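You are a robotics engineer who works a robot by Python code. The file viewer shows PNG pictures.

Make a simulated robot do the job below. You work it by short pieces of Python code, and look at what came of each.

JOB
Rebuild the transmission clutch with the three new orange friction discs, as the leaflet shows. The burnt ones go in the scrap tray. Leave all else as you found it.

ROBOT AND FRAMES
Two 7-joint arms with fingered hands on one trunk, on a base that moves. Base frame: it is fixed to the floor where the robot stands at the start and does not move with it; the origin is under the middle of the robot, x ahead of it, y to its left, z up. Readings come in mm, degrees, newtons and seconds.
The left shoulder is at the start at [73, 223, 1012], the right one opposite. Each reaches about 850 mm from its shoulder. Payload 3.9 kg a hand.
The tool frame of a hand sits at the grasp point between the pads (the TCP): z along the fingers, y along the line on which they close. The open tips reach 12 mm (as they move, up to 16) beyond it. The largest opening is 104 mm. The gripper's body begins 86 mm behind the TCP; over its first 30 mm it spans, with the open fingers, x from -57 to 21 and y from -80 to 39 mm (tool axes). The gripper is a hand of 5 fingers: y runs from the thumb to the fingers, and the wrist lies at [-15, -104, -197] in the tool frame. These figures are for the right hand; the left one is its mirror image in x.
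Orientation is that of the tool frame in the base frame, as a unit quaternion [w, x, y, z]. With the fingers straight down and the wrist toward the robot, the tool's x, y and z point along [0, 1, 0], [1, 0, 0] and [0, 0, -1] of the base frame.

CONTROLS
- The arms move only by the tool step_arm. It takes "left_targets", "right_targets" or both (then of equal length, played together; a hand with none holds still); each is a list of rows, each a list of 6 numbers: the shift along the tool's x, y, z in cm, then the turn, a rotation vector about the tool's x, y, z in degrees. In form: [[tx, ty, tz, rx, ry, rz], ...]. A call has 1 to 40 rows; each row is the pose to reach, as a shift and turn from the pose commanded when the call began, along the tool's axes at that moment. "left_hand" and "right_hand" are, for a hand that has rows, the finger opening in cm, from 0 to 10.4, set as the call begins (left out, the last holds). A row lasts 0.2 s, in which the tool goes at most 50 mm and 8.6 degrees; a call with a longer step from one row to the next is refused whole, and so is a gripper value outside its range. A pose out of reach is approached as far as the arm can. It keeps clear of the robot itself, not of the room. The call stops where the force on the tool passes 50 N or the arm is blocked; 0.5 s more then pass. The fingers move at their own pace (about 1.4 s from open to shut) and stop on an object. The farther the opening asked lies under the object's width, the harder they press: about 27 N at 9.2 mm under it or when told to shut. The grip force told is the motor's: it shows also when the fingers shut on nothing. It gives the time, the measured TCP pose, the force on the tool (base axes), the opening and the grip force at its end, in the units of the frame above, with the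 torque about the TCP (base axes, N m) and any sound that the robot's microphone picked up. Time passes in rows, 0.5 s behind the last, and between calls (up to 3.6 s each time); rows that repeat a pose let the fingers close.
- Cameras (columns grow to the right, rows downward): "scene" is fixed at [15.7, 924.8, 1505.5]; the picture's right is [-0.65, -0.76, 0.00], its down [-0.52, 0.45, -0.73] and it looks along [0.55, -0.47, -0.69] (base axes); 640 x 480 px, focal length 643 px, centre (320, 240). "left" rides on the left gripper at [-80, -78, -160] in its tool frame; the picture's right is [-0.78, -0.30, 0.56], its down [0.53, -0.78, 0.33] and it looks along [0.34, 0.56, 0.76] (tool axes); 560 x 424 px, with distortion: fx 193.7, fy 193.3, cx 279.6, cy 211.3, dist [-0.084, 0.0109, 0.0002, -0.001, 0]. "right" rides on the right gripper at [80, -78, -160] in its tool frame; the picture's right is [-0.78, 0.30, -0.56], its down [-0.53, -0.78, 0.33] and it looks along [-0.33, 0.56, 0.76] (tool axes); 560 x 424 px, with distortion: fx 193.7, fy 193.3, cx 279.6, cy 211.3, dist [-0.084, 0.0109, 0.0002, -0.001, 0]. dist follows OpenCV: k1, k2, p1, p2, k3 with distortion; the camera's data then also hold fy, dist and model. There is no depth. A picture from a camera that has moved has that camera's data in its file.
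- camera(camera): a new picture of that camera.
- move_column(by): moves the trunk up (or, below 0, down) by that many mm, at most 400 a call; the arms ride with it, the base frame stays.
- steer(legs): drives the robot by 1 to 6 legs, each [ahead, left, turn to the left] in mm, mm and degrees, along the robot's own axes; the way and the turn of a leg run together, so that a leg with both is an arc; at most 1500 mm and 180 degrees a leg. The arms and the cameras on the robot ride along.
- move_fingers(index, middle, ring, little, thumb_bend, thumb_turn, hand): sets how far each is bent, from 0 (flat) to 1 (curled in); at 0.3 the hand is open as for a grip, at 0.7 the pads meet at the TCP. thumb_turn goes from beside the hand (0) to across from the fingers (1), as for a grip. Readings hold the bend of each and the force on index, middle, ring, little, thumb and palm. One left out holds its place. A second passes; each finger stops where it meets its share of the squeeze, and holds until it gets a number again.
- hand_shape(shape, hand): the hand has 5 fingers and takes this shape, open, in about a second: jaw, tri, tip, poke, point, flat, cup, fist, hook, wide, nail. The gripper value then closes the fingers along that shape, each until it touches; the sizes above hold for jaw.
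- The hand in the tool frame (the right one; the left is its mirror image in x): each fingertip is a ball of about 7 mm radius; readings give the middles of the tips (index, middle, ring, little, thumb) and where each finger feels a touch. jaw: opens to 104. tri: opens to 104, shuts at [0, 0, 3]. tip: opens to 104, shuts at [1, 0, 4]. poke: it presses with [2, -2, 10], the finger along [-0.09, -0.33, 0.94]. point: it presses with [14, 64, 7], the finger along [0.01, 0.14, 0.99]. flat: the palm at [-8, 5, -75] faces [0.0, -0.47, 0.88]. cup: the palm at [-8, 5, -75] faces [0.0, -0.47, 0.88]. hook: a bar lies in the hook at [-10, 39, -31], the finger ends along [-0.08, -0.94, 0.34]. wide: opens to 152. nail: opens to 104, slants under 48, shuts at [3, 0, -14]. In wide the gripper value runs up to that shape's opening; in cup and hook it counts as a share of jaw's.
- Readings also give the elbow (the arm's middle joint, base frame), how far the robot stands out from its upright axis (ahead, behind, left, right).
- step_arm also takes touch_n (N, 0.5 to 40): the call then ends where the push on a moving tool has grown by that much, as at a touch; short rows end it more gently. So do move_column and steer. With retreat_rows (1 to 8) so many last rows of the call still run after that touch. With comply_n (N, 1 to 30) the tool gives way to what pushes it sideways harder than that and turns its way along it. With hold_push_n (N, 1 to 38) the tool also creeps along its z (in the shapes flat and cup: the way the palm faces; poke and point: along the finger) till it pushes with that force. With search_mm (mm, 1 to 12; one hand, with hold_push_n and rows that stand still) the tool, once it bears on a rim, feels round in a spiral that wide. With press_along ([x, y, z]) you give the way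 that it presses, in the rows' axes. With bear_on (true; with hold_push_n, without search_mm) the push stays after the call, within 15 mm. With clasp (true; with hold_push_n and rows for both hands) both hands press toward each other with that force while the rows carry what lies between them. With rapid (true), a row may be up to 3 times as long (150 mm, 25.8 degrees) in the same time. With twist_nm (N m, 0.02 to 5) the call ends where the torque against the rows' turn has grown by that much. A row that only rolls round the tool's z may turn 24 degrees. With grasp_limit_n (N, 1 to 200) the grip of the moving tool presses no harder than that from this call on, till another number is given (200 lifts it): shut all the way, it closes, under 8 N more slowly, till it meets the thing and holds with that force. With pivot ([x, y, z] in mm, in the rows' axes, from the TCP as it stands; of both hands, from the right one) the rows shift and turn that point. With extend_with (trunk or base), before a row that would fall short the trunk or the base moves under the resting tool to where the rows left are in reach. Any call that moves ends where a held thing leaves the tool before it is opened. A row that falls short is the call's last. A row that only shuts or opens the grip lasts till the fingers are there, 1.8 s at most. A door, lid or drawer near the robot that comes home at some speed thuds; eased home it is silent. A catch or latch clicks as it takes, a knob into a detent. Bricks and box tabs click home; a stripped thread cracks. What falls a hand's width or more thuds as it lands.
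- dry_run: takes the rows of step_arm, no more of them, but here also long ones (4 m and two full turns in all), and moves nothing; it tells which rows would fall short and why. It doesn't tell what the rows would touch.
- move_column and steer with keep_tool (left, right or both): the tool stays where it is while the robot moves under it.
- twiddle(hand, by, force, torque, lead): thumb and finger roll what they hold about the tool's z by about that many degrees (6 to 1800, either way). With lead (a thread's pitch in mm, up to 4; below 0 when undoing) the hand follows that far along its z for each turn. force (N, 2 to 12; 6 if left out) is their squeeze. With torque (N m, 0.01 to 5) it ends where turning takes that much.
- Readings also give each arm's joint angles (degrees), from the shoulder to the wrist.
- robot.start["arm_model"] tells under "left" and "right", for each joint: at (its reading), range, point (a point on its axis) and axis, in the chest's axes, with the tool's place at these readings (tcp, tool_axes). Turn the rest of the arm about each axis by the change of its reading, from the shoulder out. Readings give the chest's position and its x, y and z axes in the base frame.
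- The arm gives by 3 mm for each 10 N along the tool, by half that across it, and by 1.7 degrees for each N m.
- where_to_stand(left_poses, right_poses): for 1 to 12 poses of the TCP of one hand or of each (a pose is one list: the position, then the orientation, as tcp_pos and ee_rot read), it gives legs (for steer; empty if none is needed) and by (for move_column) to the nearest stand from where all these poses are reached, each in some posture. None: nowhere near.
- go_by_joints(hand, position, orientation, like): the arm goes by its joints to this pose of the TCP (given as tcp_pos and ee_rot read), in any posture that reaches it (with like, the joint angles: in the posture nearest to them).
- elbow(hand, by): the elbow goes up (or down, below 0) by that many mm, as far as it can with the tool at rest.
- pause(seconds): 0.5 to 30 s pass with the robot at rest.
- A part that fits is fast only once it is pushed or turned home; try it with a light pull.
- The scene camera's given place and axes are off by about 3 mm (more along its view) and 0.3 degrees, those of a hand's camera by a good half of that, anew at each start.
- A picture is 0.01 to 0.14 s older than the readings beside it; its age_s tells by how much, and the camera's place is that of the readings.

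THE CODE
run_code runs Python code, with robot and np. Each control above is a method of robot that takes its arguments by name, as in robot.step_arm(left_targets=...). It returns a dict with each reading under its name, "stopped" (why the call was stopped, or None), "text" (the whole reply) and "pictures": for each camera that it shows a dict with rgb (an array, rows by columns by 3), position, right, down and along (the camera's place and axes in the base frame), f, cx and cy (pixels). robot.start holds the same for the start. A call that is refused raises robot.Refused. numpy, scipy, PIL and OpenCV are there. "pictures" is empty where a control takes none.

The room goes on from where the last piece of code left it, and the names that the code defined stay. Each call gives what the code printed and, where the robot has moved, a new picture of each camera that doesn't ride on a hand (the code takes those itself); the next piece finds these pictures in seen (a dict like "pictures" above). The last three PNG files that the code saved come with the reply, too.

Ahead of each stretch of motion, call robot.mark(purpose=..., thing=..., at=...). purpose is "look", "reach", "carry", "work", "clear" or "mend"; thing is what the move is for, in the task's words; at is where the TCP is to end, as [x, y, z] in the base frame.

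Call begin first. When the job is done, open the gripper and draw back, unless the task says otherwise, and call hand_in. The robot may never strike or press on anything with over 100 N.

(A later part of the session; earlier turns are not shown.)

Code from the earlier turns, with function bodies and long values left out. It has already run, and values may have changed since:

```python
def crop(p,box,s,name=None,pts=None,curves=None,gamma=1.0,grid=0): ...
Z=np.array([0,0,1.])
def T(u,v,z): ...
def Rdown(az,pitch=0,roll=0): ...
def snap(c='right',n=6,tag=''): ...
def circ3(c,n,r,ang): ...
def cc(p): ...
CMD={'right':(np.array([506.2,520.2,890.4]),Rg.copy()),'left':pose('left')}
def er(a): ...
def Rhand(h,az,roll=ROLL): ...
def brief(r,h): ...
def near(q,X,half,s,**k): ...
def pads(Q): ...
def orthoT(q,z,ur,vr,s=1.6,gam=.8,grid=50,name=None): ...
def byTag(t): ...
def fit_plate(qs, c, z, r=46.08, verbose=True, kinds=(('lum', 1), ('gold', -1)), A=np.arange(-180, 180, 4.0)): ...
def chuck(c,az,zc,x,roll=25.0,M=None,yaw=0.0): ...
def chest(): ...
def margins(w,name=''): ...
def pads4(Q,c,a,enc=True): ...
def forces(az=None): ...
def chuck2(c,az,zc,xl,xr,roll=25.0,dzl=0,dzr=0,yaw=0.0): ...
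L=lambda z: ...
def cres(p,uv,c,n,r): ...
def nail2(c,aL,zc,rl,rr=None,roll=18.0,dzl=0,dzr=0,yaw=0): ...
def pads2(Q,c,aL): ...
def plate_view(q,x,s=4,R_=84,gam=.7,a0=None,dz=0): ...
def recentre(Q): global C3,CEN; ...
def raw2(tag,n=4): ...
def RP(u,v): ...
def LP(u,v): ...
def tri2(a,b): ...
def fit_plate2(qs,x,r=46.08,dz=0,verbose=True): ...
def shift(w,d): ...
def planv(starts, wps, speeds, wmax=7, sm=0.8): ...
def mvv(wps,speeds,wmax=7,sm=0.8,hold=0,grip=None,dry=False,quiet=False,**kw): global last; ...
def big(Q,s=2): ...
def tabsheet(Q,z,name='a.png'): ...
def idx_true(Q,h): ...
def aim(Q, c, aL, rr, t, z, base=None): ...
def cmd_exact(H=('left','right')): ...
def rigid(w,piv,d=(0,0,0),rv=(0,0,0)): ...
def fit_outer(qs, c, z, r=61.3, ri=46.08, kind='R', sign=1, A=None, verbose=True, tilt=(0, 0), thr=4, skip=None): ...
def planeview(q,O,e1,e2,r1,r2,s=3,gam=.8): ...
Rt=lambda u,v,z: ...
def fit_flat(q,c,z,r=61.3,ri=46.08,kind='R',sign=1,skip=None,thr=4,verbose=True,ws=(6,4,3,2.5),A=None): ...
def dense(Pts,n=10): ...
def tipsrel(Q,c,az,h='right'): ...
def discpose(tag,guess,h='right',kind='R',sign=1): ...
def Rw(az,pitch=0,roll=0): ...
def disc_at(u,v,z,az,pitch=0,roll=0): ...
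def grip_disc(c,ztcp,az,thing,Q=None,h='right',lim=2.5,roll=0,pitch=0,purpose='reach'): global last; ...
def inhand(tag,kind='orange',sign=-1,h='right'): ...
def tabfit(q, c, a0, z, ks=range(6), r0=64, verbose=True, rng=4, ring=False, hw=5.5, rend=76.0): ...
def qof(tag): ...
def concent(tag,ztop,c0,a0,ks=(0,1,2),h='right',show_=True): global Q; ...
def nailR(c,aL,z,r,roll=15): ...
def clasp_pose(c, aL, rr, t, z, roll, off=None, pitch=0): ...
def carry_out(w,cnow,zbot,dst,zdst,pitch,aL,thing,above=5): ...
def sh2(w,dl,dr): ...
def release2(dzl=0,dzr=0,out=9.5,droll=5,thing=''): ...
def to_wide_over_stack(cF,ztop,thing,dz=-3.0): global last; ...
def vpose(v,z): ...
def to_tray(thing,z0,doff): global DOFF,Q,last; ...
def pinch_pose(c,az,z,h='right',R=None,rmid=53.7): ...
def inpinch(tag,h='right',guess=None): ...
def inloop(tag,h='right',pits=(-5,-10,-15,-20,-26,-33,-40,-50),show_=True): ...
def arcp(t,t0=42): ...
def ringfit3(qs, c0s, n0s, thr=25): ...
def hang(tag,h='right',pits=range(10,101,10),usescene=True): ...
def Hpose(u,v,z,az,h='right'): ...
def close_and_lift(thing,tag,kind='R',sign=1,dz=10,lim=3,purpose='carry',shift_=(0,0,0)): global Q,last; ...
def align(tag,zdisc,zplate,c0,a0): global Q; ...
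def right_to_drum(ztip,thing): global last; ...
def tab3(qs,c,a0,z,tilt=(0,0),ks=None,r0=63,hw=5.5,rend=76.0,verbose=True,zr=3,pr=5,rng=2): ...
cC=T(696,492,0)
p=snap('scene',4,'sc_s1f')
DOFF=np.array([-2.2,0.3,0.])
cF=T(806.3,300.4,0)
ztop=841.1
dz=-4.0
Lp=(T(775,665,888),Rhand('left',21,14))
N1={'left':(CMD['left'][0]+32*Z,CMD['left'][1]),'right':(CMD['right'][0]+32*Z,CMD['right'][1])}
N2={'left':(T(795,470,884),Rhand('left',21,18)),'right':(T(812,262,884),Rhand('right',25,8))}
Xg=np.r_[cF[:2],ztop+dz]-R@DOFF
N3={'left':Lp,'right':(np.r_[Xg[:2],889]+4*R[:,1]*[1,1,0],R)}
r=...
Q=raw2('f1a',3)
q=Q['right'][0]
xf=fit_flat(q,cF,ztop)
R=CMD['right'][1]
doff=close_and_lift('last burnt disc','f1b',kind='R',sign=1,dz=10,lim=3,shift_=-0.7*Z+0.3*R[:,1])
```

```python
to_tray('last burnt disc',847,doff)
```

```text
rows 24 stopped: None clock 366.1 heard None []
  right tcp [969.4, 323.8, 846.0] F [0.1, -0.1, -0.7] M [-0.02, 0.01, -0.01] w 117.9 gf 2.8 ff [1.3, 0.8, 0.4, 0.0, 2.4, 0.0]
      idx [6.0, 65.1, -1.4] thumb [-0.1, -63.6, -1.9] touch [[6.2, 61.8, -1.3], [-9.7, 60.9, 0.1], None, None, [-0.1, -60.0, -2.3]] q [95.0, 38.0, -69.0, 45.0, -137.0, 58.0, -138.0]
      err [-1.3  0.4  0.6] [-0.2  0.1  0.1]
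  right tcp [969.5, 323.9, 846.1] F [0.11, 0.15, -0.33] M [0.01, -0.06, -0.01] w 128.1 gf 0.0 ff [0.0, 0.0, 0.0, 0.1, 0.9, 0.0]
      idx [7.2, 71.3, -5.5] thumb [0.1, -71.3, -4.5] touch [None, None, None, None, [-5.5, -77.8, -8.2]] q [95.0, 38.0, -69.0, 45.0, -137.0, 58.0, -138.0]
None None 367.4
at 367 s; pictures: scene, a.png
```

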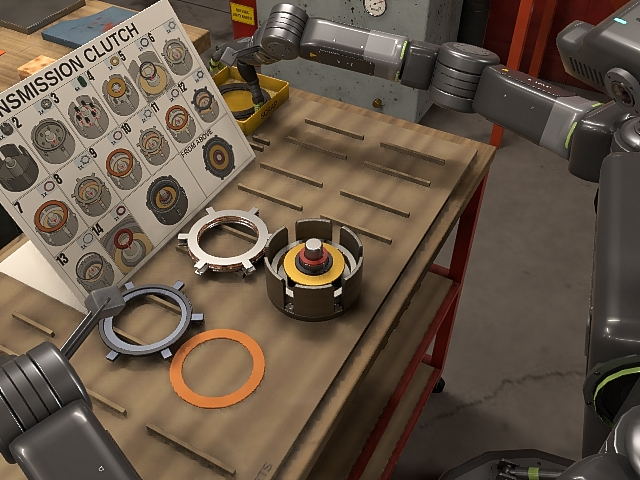

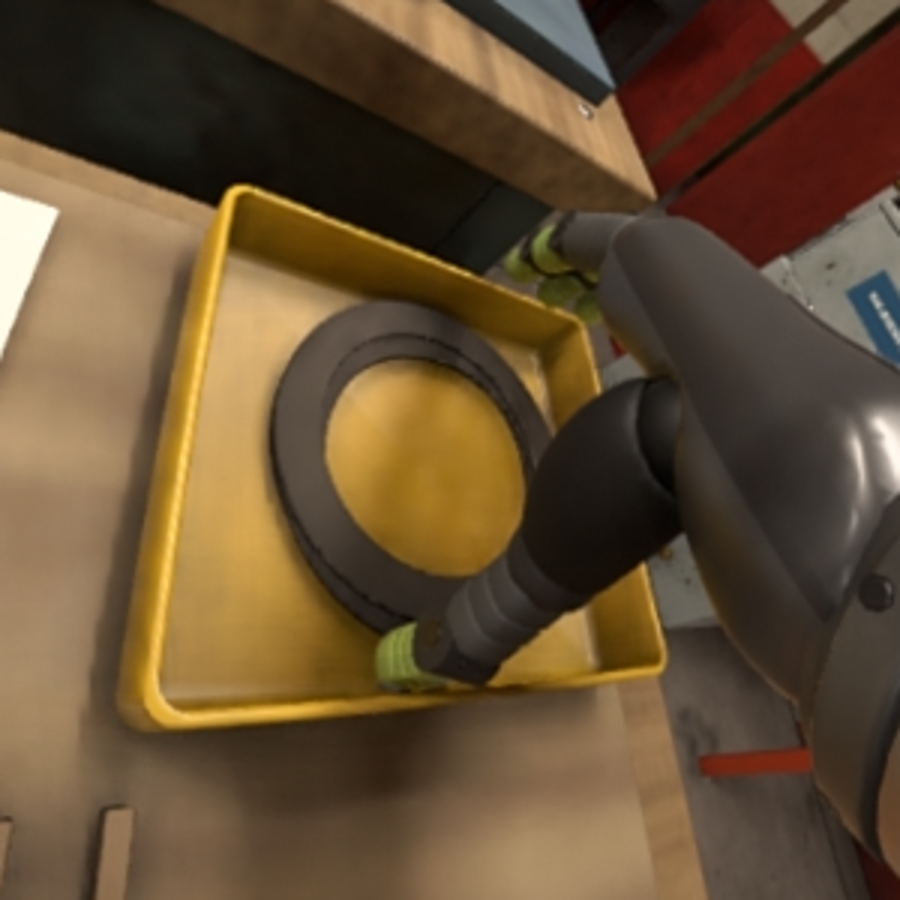

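```python
p=snap('scene',4,'sc_c0'); q=qof('sc_c0')
xc=fit_flat(q,T(696,492,0),815.6,kind='orange',sign=-1)
cC=np.r_[xc,0]; AZC=50
X0,R0=CMD['right']
Pc=pinch_pose(cC,AZC,850,'right')['right']
wps=[{'right':(X0+36*Z+3*er(0),R0)},{'right':(T(900,-25,900),Rw(6,6,0))},{'right':(T(790,110,922),Rdown(20))},{'right':(T(745,330,922),Rdown(38))},{'right':(Pc[0]+55*Z+18*er(AZC),Rdown(47))},{'right':(Pc[0]+10*Z,Pc[1])}]
robot.mark(purpose='clear',thing='last burnt disc',at=wps[0]['right'][0].round(0).tolist())
for w in wps: margins(w)
ps=mvv(wps,[14,44,48,48,44,22],sm=1.2,dry=True)
```

```text
sc_c0 flat ring [474.03 708.62] uv 696.5 491.7 mad 0.13 56 50
 r q[99, 36, -69, 42, -136, 60, -141] err 0.0 margin 28(j5)
 r q[96, 57, -67, 83, -128, 77, -132] err 0.0 margin 36(j5)
 r q[100, 54, -67, 106, -118, 91, -124] err 0.0 margin 24(j6)
 r q[103, 26, -71, 101, -120, 93, -118] err 0.0 margin 22(j6)
 r q[101, 4, -75, 96, -125, 93, -111] err 0.0 margin 22(j6)
 r q[96, 7, -78, 102, -130, 91, -110] err 0.0 margin 24(j6)
23 rows every row is in reach
right fingertips at the last pose, as now bent (base frame): [[483.0, 725.0, 851.0], [496.0, 714.0, 850.0], [509.0, 704.0, 853.0], [519.0, 691.0, 873.0], [397.0, 612.0, 850.0]]
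at 367 s; pictures: scene
```

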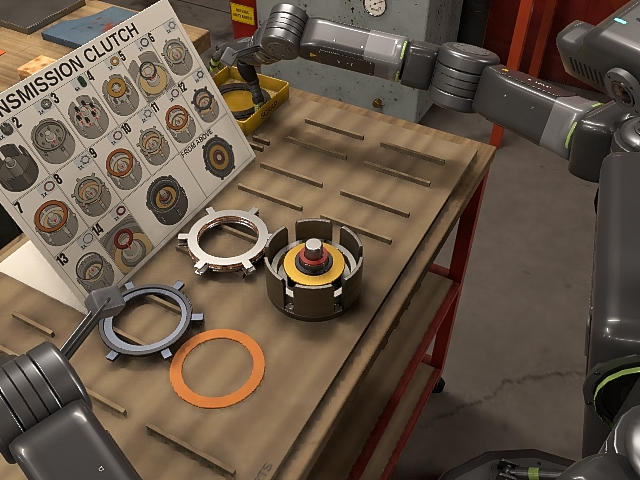

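```python
robot.mark(purpose='reach',thing='third new friction disc',at=pinch_pose(cC,AZC,819,'right')['right'][0].round(0).tolist())
r=mvv(wps,[14,44,48,48,44,22],sm=1.2,grip=10.4,quiet=True)
if not r['stopped']:
    last=robot.hand_shape(shape='nail',hand='right')
    r=mvv([pinch_pose(cC,AZC,830,'right')],[7],sm=0.8,grip=2.7,grasp_limit_n=200)
Q=raw2('c1',4); q=Q['right'][0]
xc2=fit_flat(q,cC,815.6,kind='orange',sign=-1); xo=fit_outer([q],xc2,815.6,kind='orange',sign=-1); tipsrel(Q,xc2,AZC)
crop(q,(180,130,380,380),4,'a.png',gamma=.8,curves=[(circ3(np.r_[xc2,815.6],Z,r_,np.arange(0,361,3.)),(0,255,255,200)) for r_ in (46.08,61.3)])
p=snap('scene',4,'sc_c1'); near(qof('sc_c1'),cC+815*Z,70,6,name='b.png')
```

```text
rows 23 stopped: None clock 373.0 heard None []
      err [ 0.4 -0.7  0.3] [-0.1 -0.1 -0.1]
rows 6 stopped: None clock 375.9 heard None []
  right tcp [443.1, 666.9, 816.7] F [-0.6, -0.9, 0.1] M [-0.02, -0.02, -0.01] w 27.4 gf 0.1 ff [0.1, 0.0, 0.0, 0.0, 0.1, 0.0]
      idx [2.4, 18.0, -14.8] thumb [1.7, -21.9, -16.0] touch None q [94.0, 8.0, -81.0, 103.0, -132.0, 88.0, -109.0]
      err [0.8 0.4 1.2] [-0.1 -0.1 -0.1]
Rc1 flat ring [475.27 710.81] uv 698.4 493.3 mad 0.22 27 48
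ring [474.87 710.37 816.21] uv 697.9 493.0 slope deg (far, left) [0.1 0.2] mad 0.1 [(27, 48)]
cam tcp [442.2 667.3 817.4] tips [[-0.2, -36.6, 832.2], [-11.4, -59.1, 864.7], [-27.6, -61.3, 873.3], [-38.6, -62.1, 880.3], [-0.9, -76.5, 833.3]]
at 376 s; pictures: scene, a.png, b.png
```

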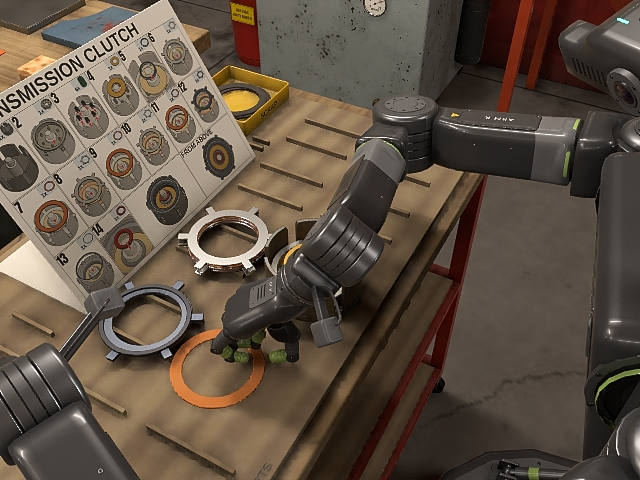

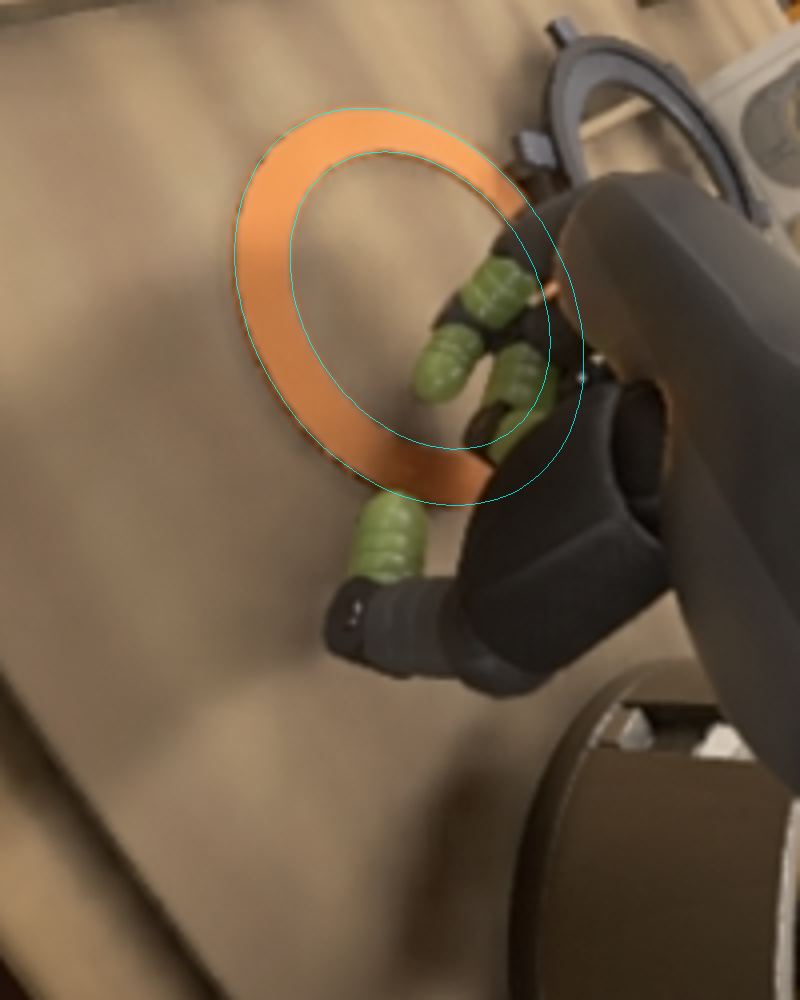

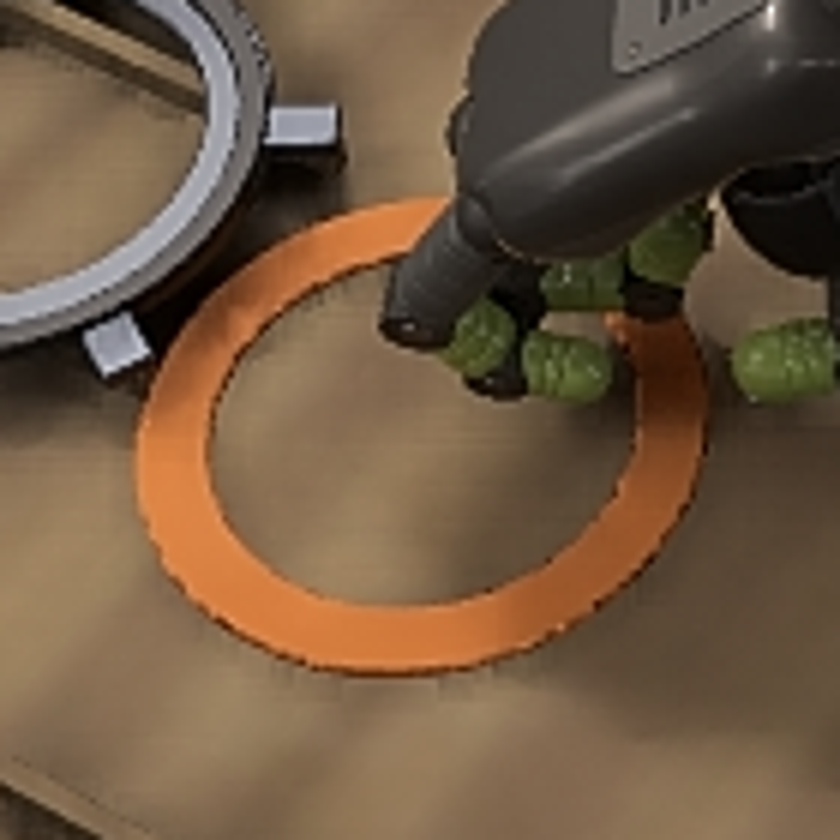

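```python
X0,R0=CMD['right']
r=mvv([{'right':(X0+2.2*er(AZC)-10*Z,R0)}],[4.5],sm=0.4,quiet=True)
last=robot.step_arm(right_targets=[[0,0,0,0,0,0]]*3,hold_push_n=3); brief(last,'right'); print(last['stopped'],last['clock'])
CMD.update(cmd_exact(('right',))); print(CMD['right'][0])
Q=raw2('c2',3); q=Q['right'][0]
xc2=fit_flat(q,cC,815.6,kind='orange',sign=-1); tipsrel(Q,xc2,AZC)
crop(q,(220,180,340,300),7,'a.png',gamma=.8)
p=snap('scene',4,'sc_c2'); near(qof('sc_c2'),cC+815*Z-45*er(AZC),35,12,name='b.png')
```

```text
rows 4 stopped: None clock 377.0 heard None []
      err [1.8 0.5 0.1] [-0.3 -0.  -0.1]
  right tcp [445.6, 668.7, 805.2] F [0.45, 0.34, 2.47] M [0.03, 0.02, 0.03] w 27.7 gf 0.1 ff [3.4, 0.1, 0.0, 0.0, 0.7, 0.0]
      idx [2.5, 20.8, -13.7] thumb [2.0, -21.7, -14.6] touch [[6.4, 16.9, -6.4], None, None, None, [1.9, -21.7, -7.3]] q [93.0, 9.0, -82.0, 102.0, -133.0, 86.0, -108.0]
None 378.1
[443.9  667.75 803.  ]
Rc2 flat ring [474.72 711.13] uv 698.0 493.8 mad 0.23 29 44
cam tcp [444.1 668.8 805.8] tips [[-1.2, -31.4, 819.6], [-12.6, -56.1, 852.7], [-28.8, -59.5, 860.9], [-39.8, -59.8, 868.7], [-1.7, -73.9, 820.3]]
at 378 s; pictures: scene, a.png, b.png
```

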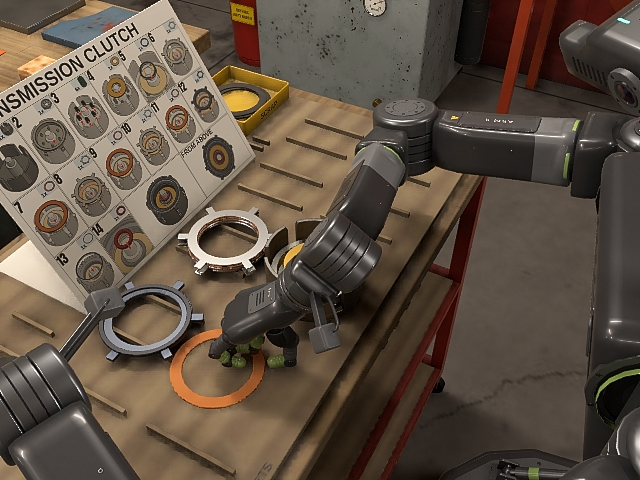

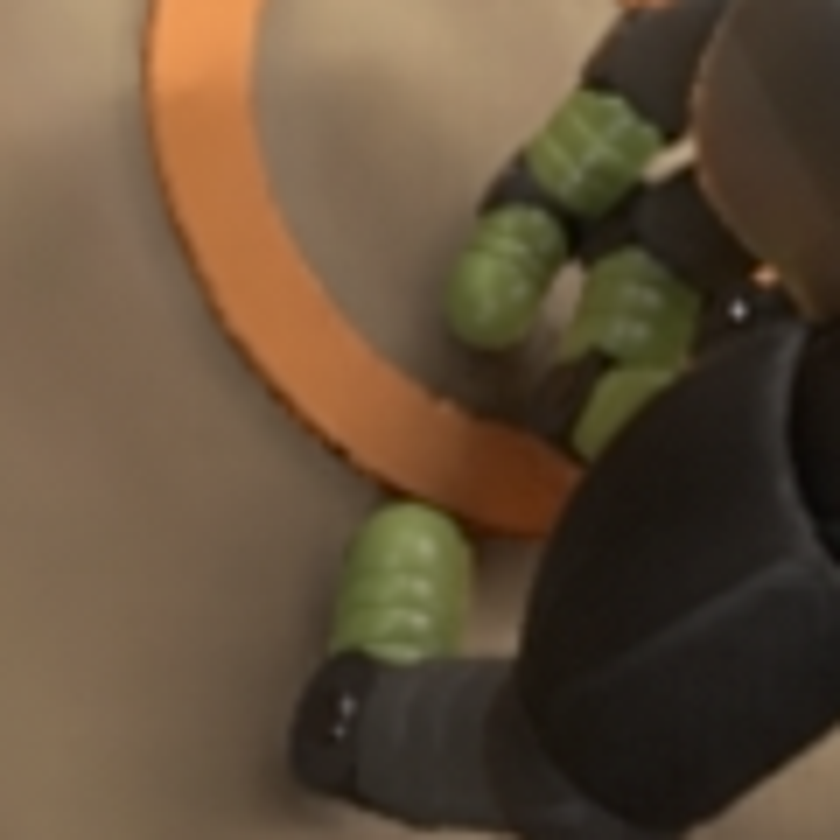

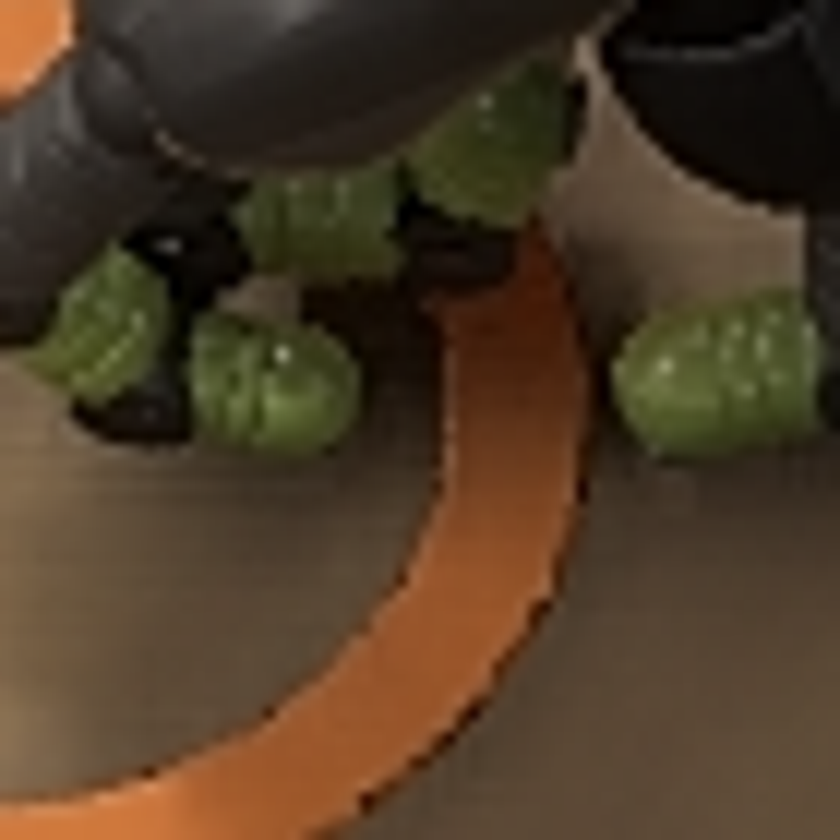

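```python
last=robot.step_arm(right_targets=[[0,0,0,0,0,0]],right_hand=0,grasp_limit_n=5,hold_push_n=3); brief(last,'right'); print(last['stopped'],last['clock'])
CMD.update(cmd_exact(('right',))); print(CMD['right'][0])
Q=raw2('c3',3); q=Q['right'][0]
xo=fit_outer([q],xc2,816,kind='orange',sign=-1); tipsrel(Q,xo,AZC)
crop(q,(220,180,340,300),7,'a.png',gamma=.8)
p=snap('scene',4,'sc_c3'); near(qof('sc_c3'),cC+815*Z-45*er(AZC),35,12,name='b.png')
```

```text
right tcp [445.2, 667.9, 804.8] F [1.7, 0.8, 2.8] M [0.02, 0.03, 0.0] w 19.6 gf 0.0 ff [2.3, 0.1, 0.0, 0.0, 0.1, 0.0]
      idx [2.2, 14.6, -13.8] thumb [2.3, -18.1, -15.0] touch [[6.1, 10.5, -6.8], None, None, None, None] q [93.0, 8.0, -82.0, 102.0, -133.0, 86.0, -108.0]
None 378.9
[443.9 667.7 803. ]
ring [474.36 710.13 816.7 ] uv 697.3 493.0 slope deg (far, left) [0.2 0.2] mad 0.12 [(28, 45)]
cam tcp [444.8 668.8 806.5] tips [[-1.7, -36.1, 820.3], [-12.8, -54.7, 853.3], [-29.0, -58.0, 861.5], [-40.0, -58.4, 869.3], [-1.6, -68.8, 821.4]]
at 379 s; pictures: scene, a.png, b.png
```

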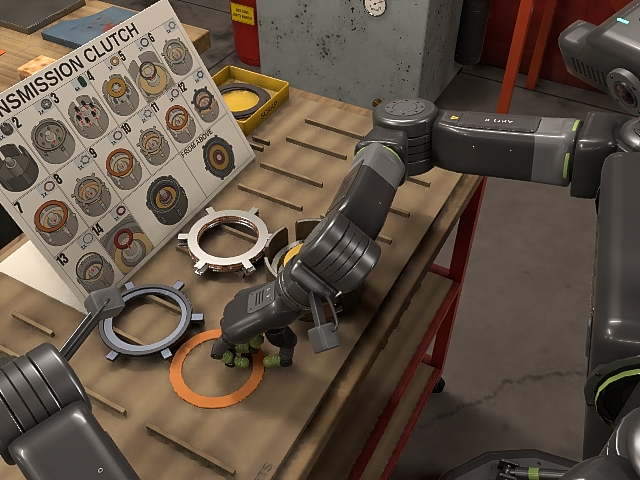

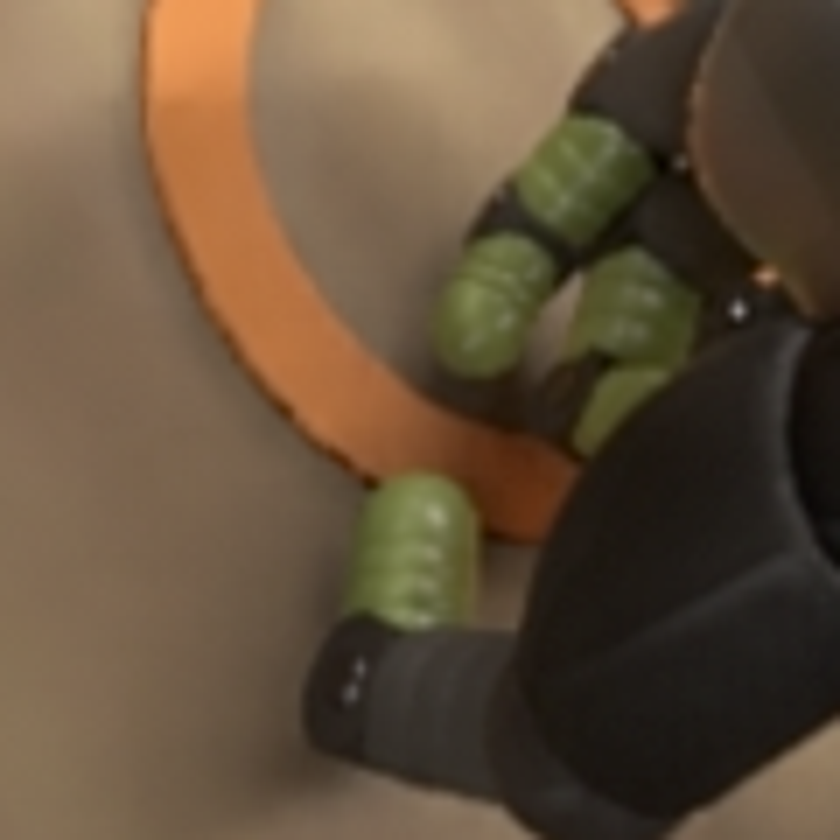

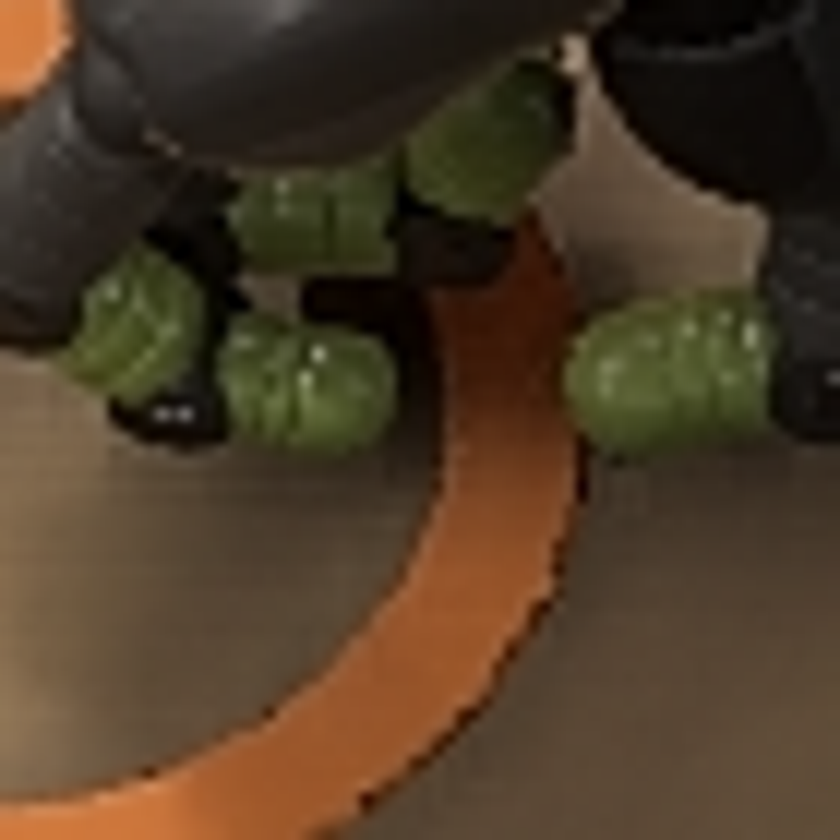

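```python
last=robot.step_arm(right_targets=[[0,0,0,0,0,0]]*2,hold_push_n=3); brief(last,'right'); print(last['stopped'],last['clock'])
CMD.update(cmd_exact(('right',))); print(CMD['right'][0])
Q=raw2('c4',3); q=Q['right'][0]
xo=fit_outer([q],xc2,816,kind='orange',sign=-1); tipsrel(Q,xo,AZC)
crop(q,(220,180,340,300),7,'a.png',gamma=.8)
p=snap('scene',4,'sc_c4'); near(qof('sc_c4'),cC+815*Z-45*er(AZC),35,12,name='b.png')
```

```text
right tcp [444.5, 668.0, 805.1] F [1.6, 1.14, 2.99] M [0.03, 0.04, 0.07] w 11.0 gf 5.4 ff [5.8, 0.0, 0.0, 0.1, 4.6, 0.1]
      idx [4.0, 8.5, -14.3] thumb [2.1, -17.4, -15.6] touch [[1.2, 6.2, -8.3], None, None, None, [6.4, -11.8, -7.9]] q [93.0, 8.0, -82.0, 102.0, -133.0, 87.0, -108.0]
None 379.8
[443.85 667.7  803.  ]
ring [474.   709.96 814.67] uv 696.9 492.9 slope deg (far, left) [0.4 0.5] mad 0.12 [(30, 46)]
cam tcp [443.7 668.6 805.8] tips [[0.6, -42.7, 820.1], [-12.1, -54.4, 855.6], [-28.2, -58.6, 864.5], [-39.3, -59.2, 870.4], [-1.2, -68.6, 821.4]]
at 380 s; pictures: scene, a.png, b.png
```

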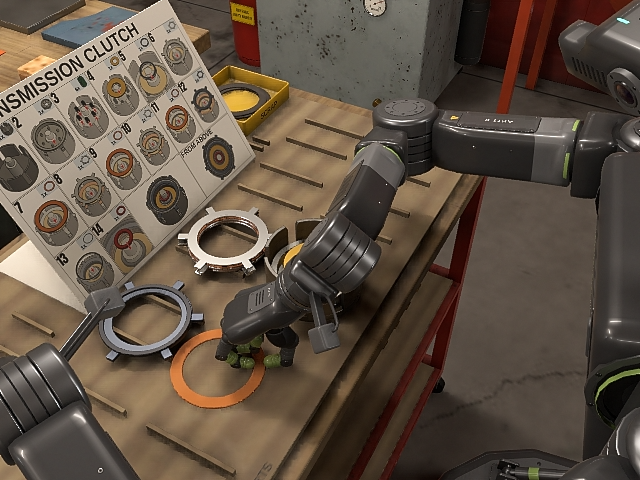

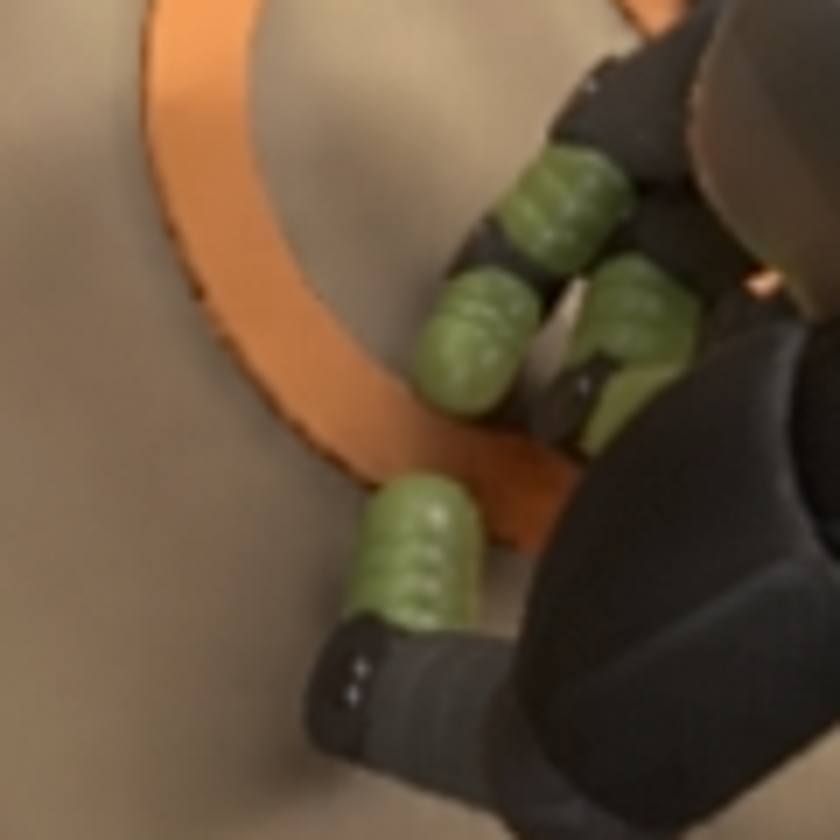

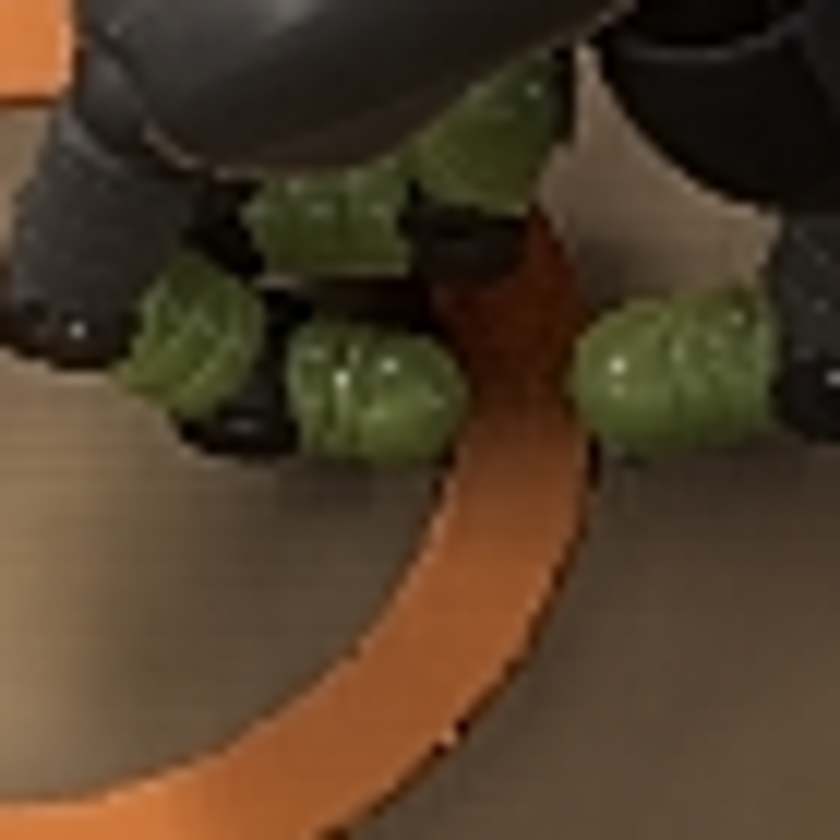

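```python
X0,R0=CMD['right']
wps=[{'right':(X0+4*Z,R0)},{'right':(X0+6.5*Z-9*er(AZC),R0)},{'right':(X0+15*Z-11*er(AZC),R0)}]
robot.mark(purpose='carry',thing='third new friction disc',at=wps[-1]['right'][0].round(0).tolist())
r=mvv(wps,[3,4,4],sm=0.6)
Q=raw2('c5',3); q=Q['right'][0]
xx=inpinch('Rc5')
p=snap('scene',4,'sc_c5'); near(qof('sc_c5'),cC+815*Z-20*er(AZC),65,7,name='b.png')
```

```text
rows 8 stopped: None clock 381.7 heard None []
  right tcp [437.8, 660.3, 817.6] F [0.7, -0.3, -1.3] M [-0.02, -0.02, 0.0] w 8.7 gf 5.1 ff [4.7, 0.0, 0.1, 0.0, 4.5, 0.1]
      idx [3.5, 9.7, -13.2] thumb [2.5, -15.2, -14.8] touch [[-1.5, 4.9, -8.1], None, None, None, [0.2, -10.2, -6.5]] q [94.0, 9.0, -81.0, 105.0, -132.0, 89.0, -107.0]
      err [ 1.   1.  -0.4] [-0.3 -0.  -0.1]
Rc5 centre in tool [ 0.4 49.8 -6.1] pitch(far up) -5.9 roll(+x up) -0.6 world [469.  698.6 823.4] uv [688.2 484.1] score 20.9
at 382 s; pictures: scene, a.png, b.png
```

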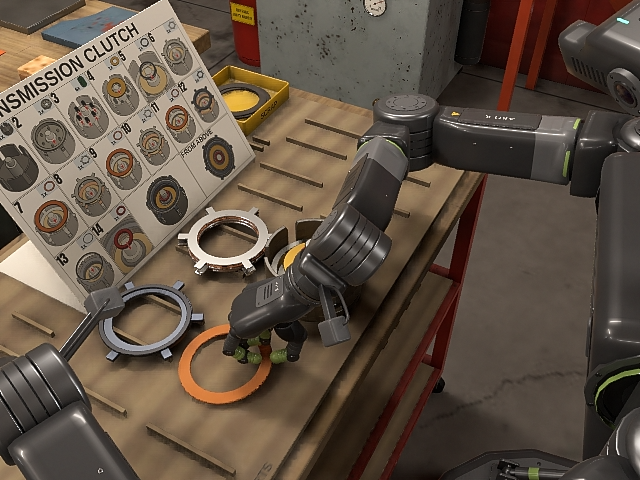

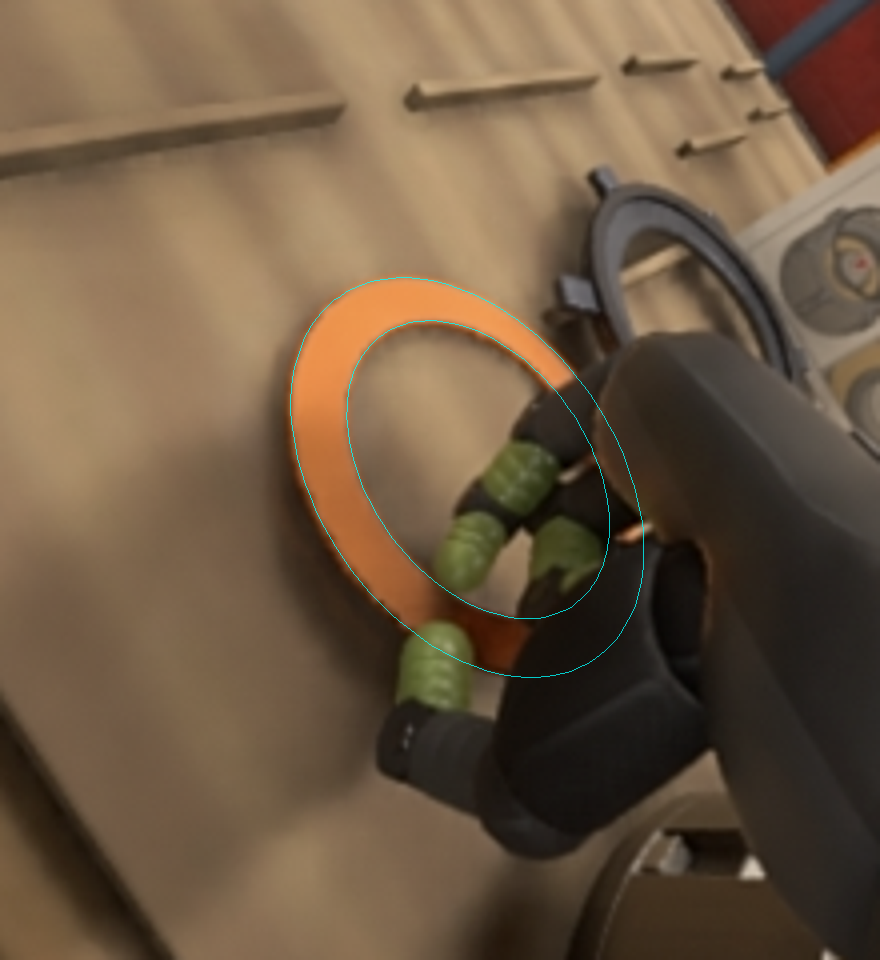

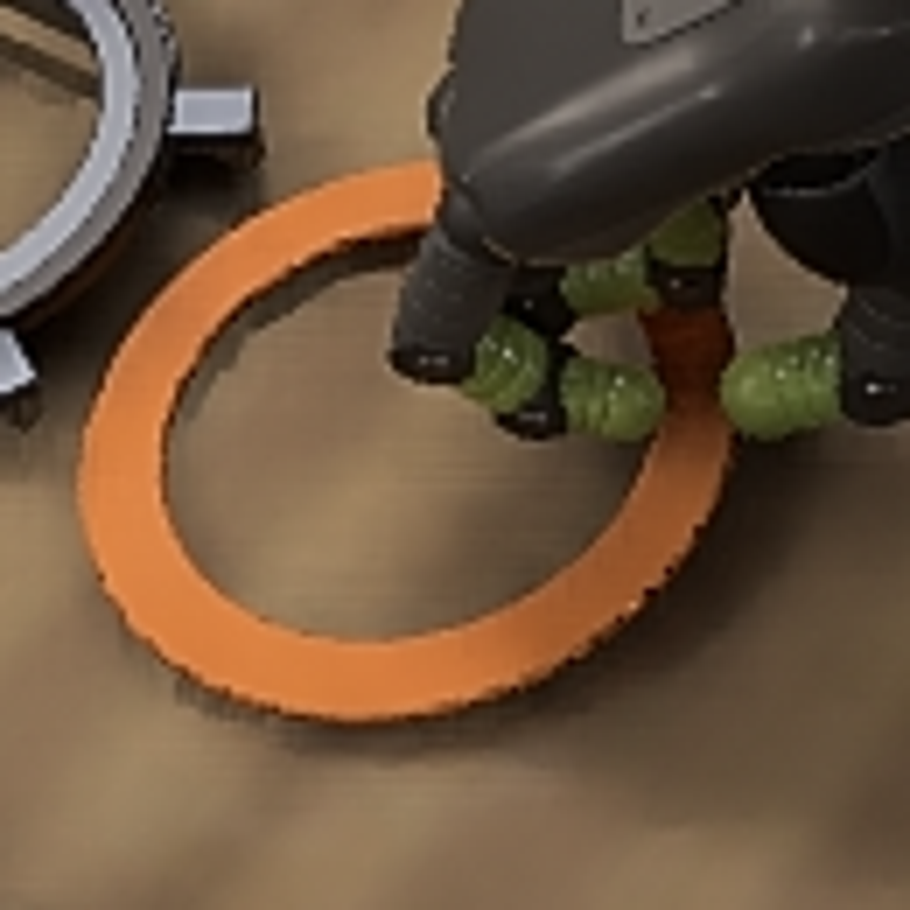

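```python
X0,R0=CMD['right']
pv=X0+R0@[2,-3,-8]
W=rigid({'right':CMD['right']},pv,5*Z,-9*er(AZC+90))
print(W['right'][1][:,1])
r=mvv([W],[2.5],wmax=2.5,sm=0.6)
Q=raw2('c6',3); q=Q['right'][0]
xx=inpinch('Rc6')
p=snap('scene',4,'sc_c6'); near(qof('sc_c6'),cC+815*Z-20*er(AZC),65,7,name='b.png')
xs=fit_outer([qof('sc_c6'),q],xx[0],xx[0][2],kind='orange',sign=-1,tilt=tuple(xx[0][3:5]))
```

```text
[0.63 0.76 0.16]
rows 5 stopped: stopped in row 4 (right hand): the held thing left the tool; the commanded pose is now the measured one clock 382.8 heard None []
  right tcp [437.6, 658.9, 820.2] F [-0.3, 0.6, 0.2] M [0.02, 0.03, 0.01] w 0.0 gf 0.0 ff [0.1, 0.1, 0.0, 0.0, 0.1, 0.0]
      idx [4.1, 4.9, -13.9] thumb [2.5, -9.2, -15.2] touch None q [94.0, 10.0, -82.0, 108.0, -135.0, 88.0, -105.0]
      err [ 0.2  0.2 -0.6] [-0.8  0.5 -0. ]
Rc6 centre in tool [ 0.2 51.1  8.3] pitch(far up) -3.3 roll(+x up) -0.4 world [469.7 699.5 816.6] uv [689.2 484.7] score 18.3
ring [468.32 698.68 818.05] uv 687.6 484.4 slope deg (far, left) [-0.3 -0.1] mad 0.15 [(38, 50), (27, 42)]
at 383 s; pictures: scene, a.png, b.png
```

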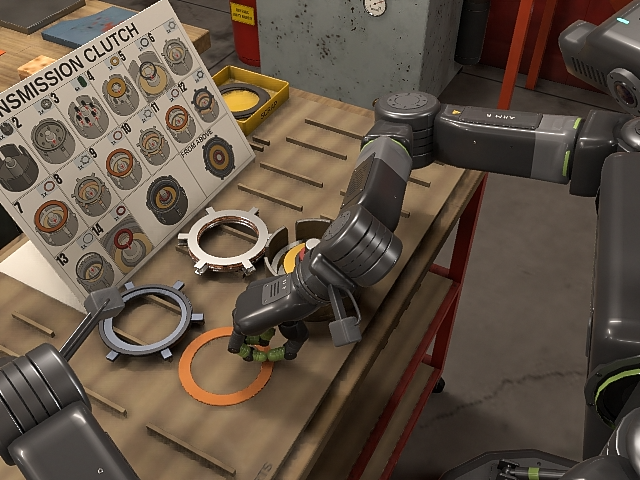

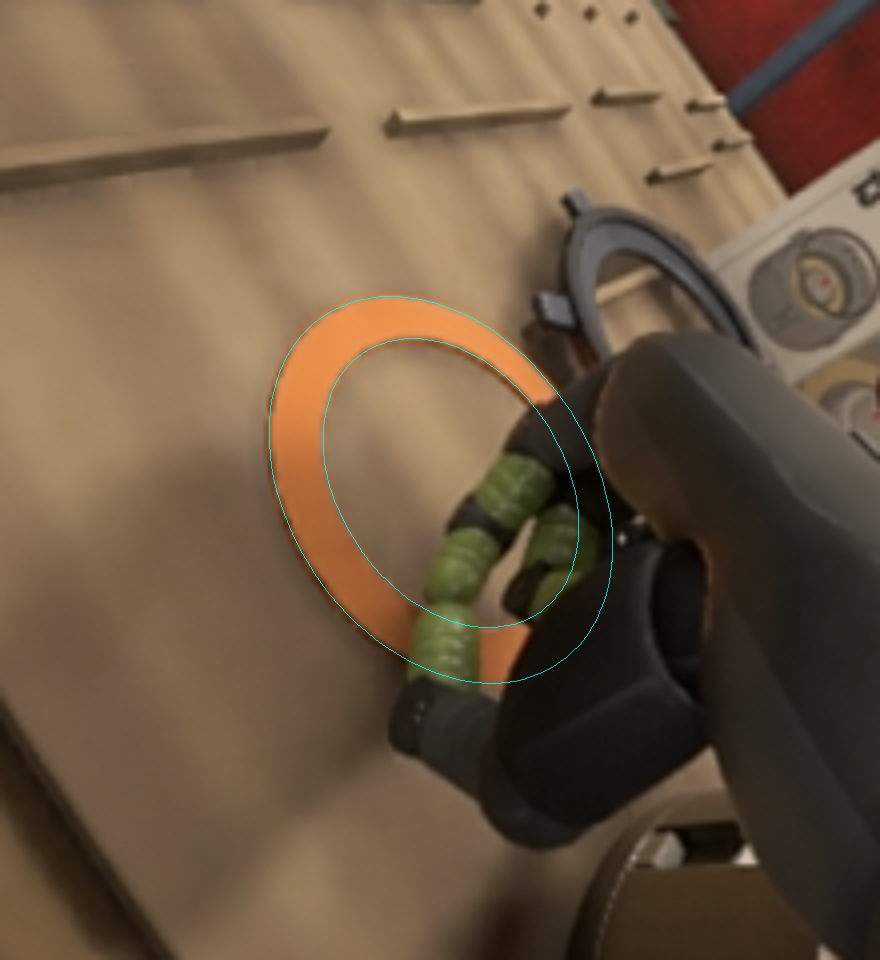

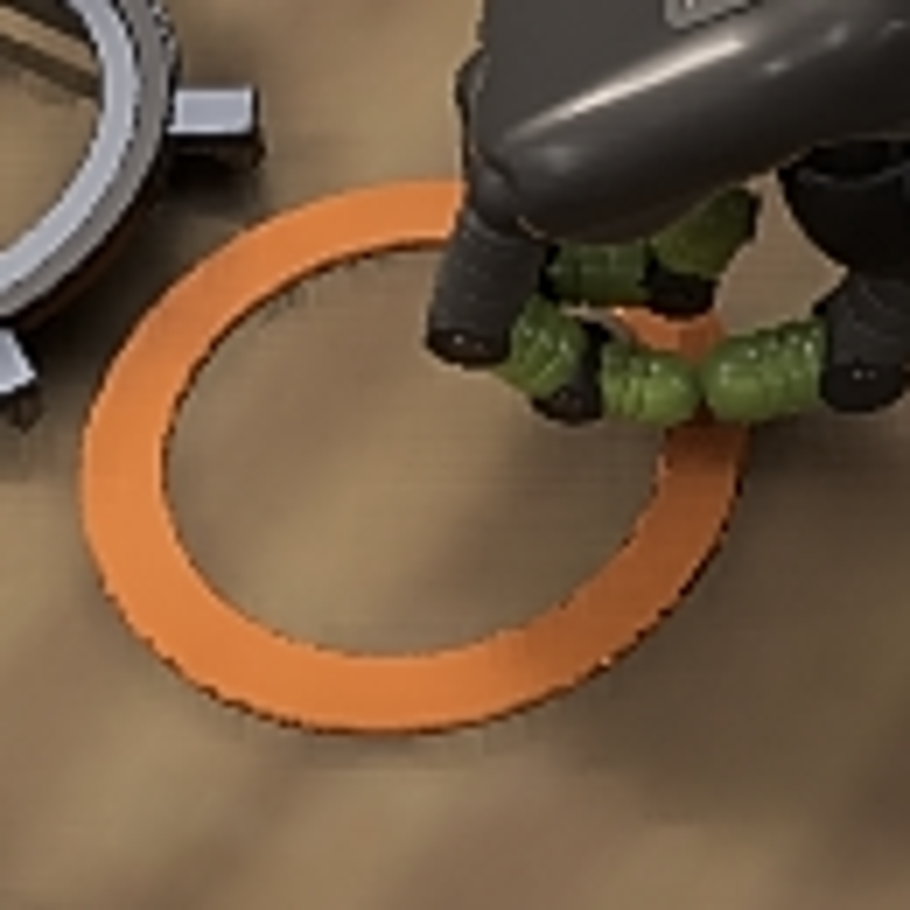

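```python
CMD.update(cmd_exact(('right',)))
qsn=qof('sc_c6'); q=qof('Rc6')
a=orthoT(qsn,811.6,(470,760),(330,640),s=3,grid=20,name='a.png')
b=orthoT(q,811.6,(470,760),(330,640),s=3,grid=20,name='b.png')
crop(qsn,(200,340,400,480),5,'c.png')
```

```text
at 383 s; pictures: scene, a.png, b.png, c.png
```

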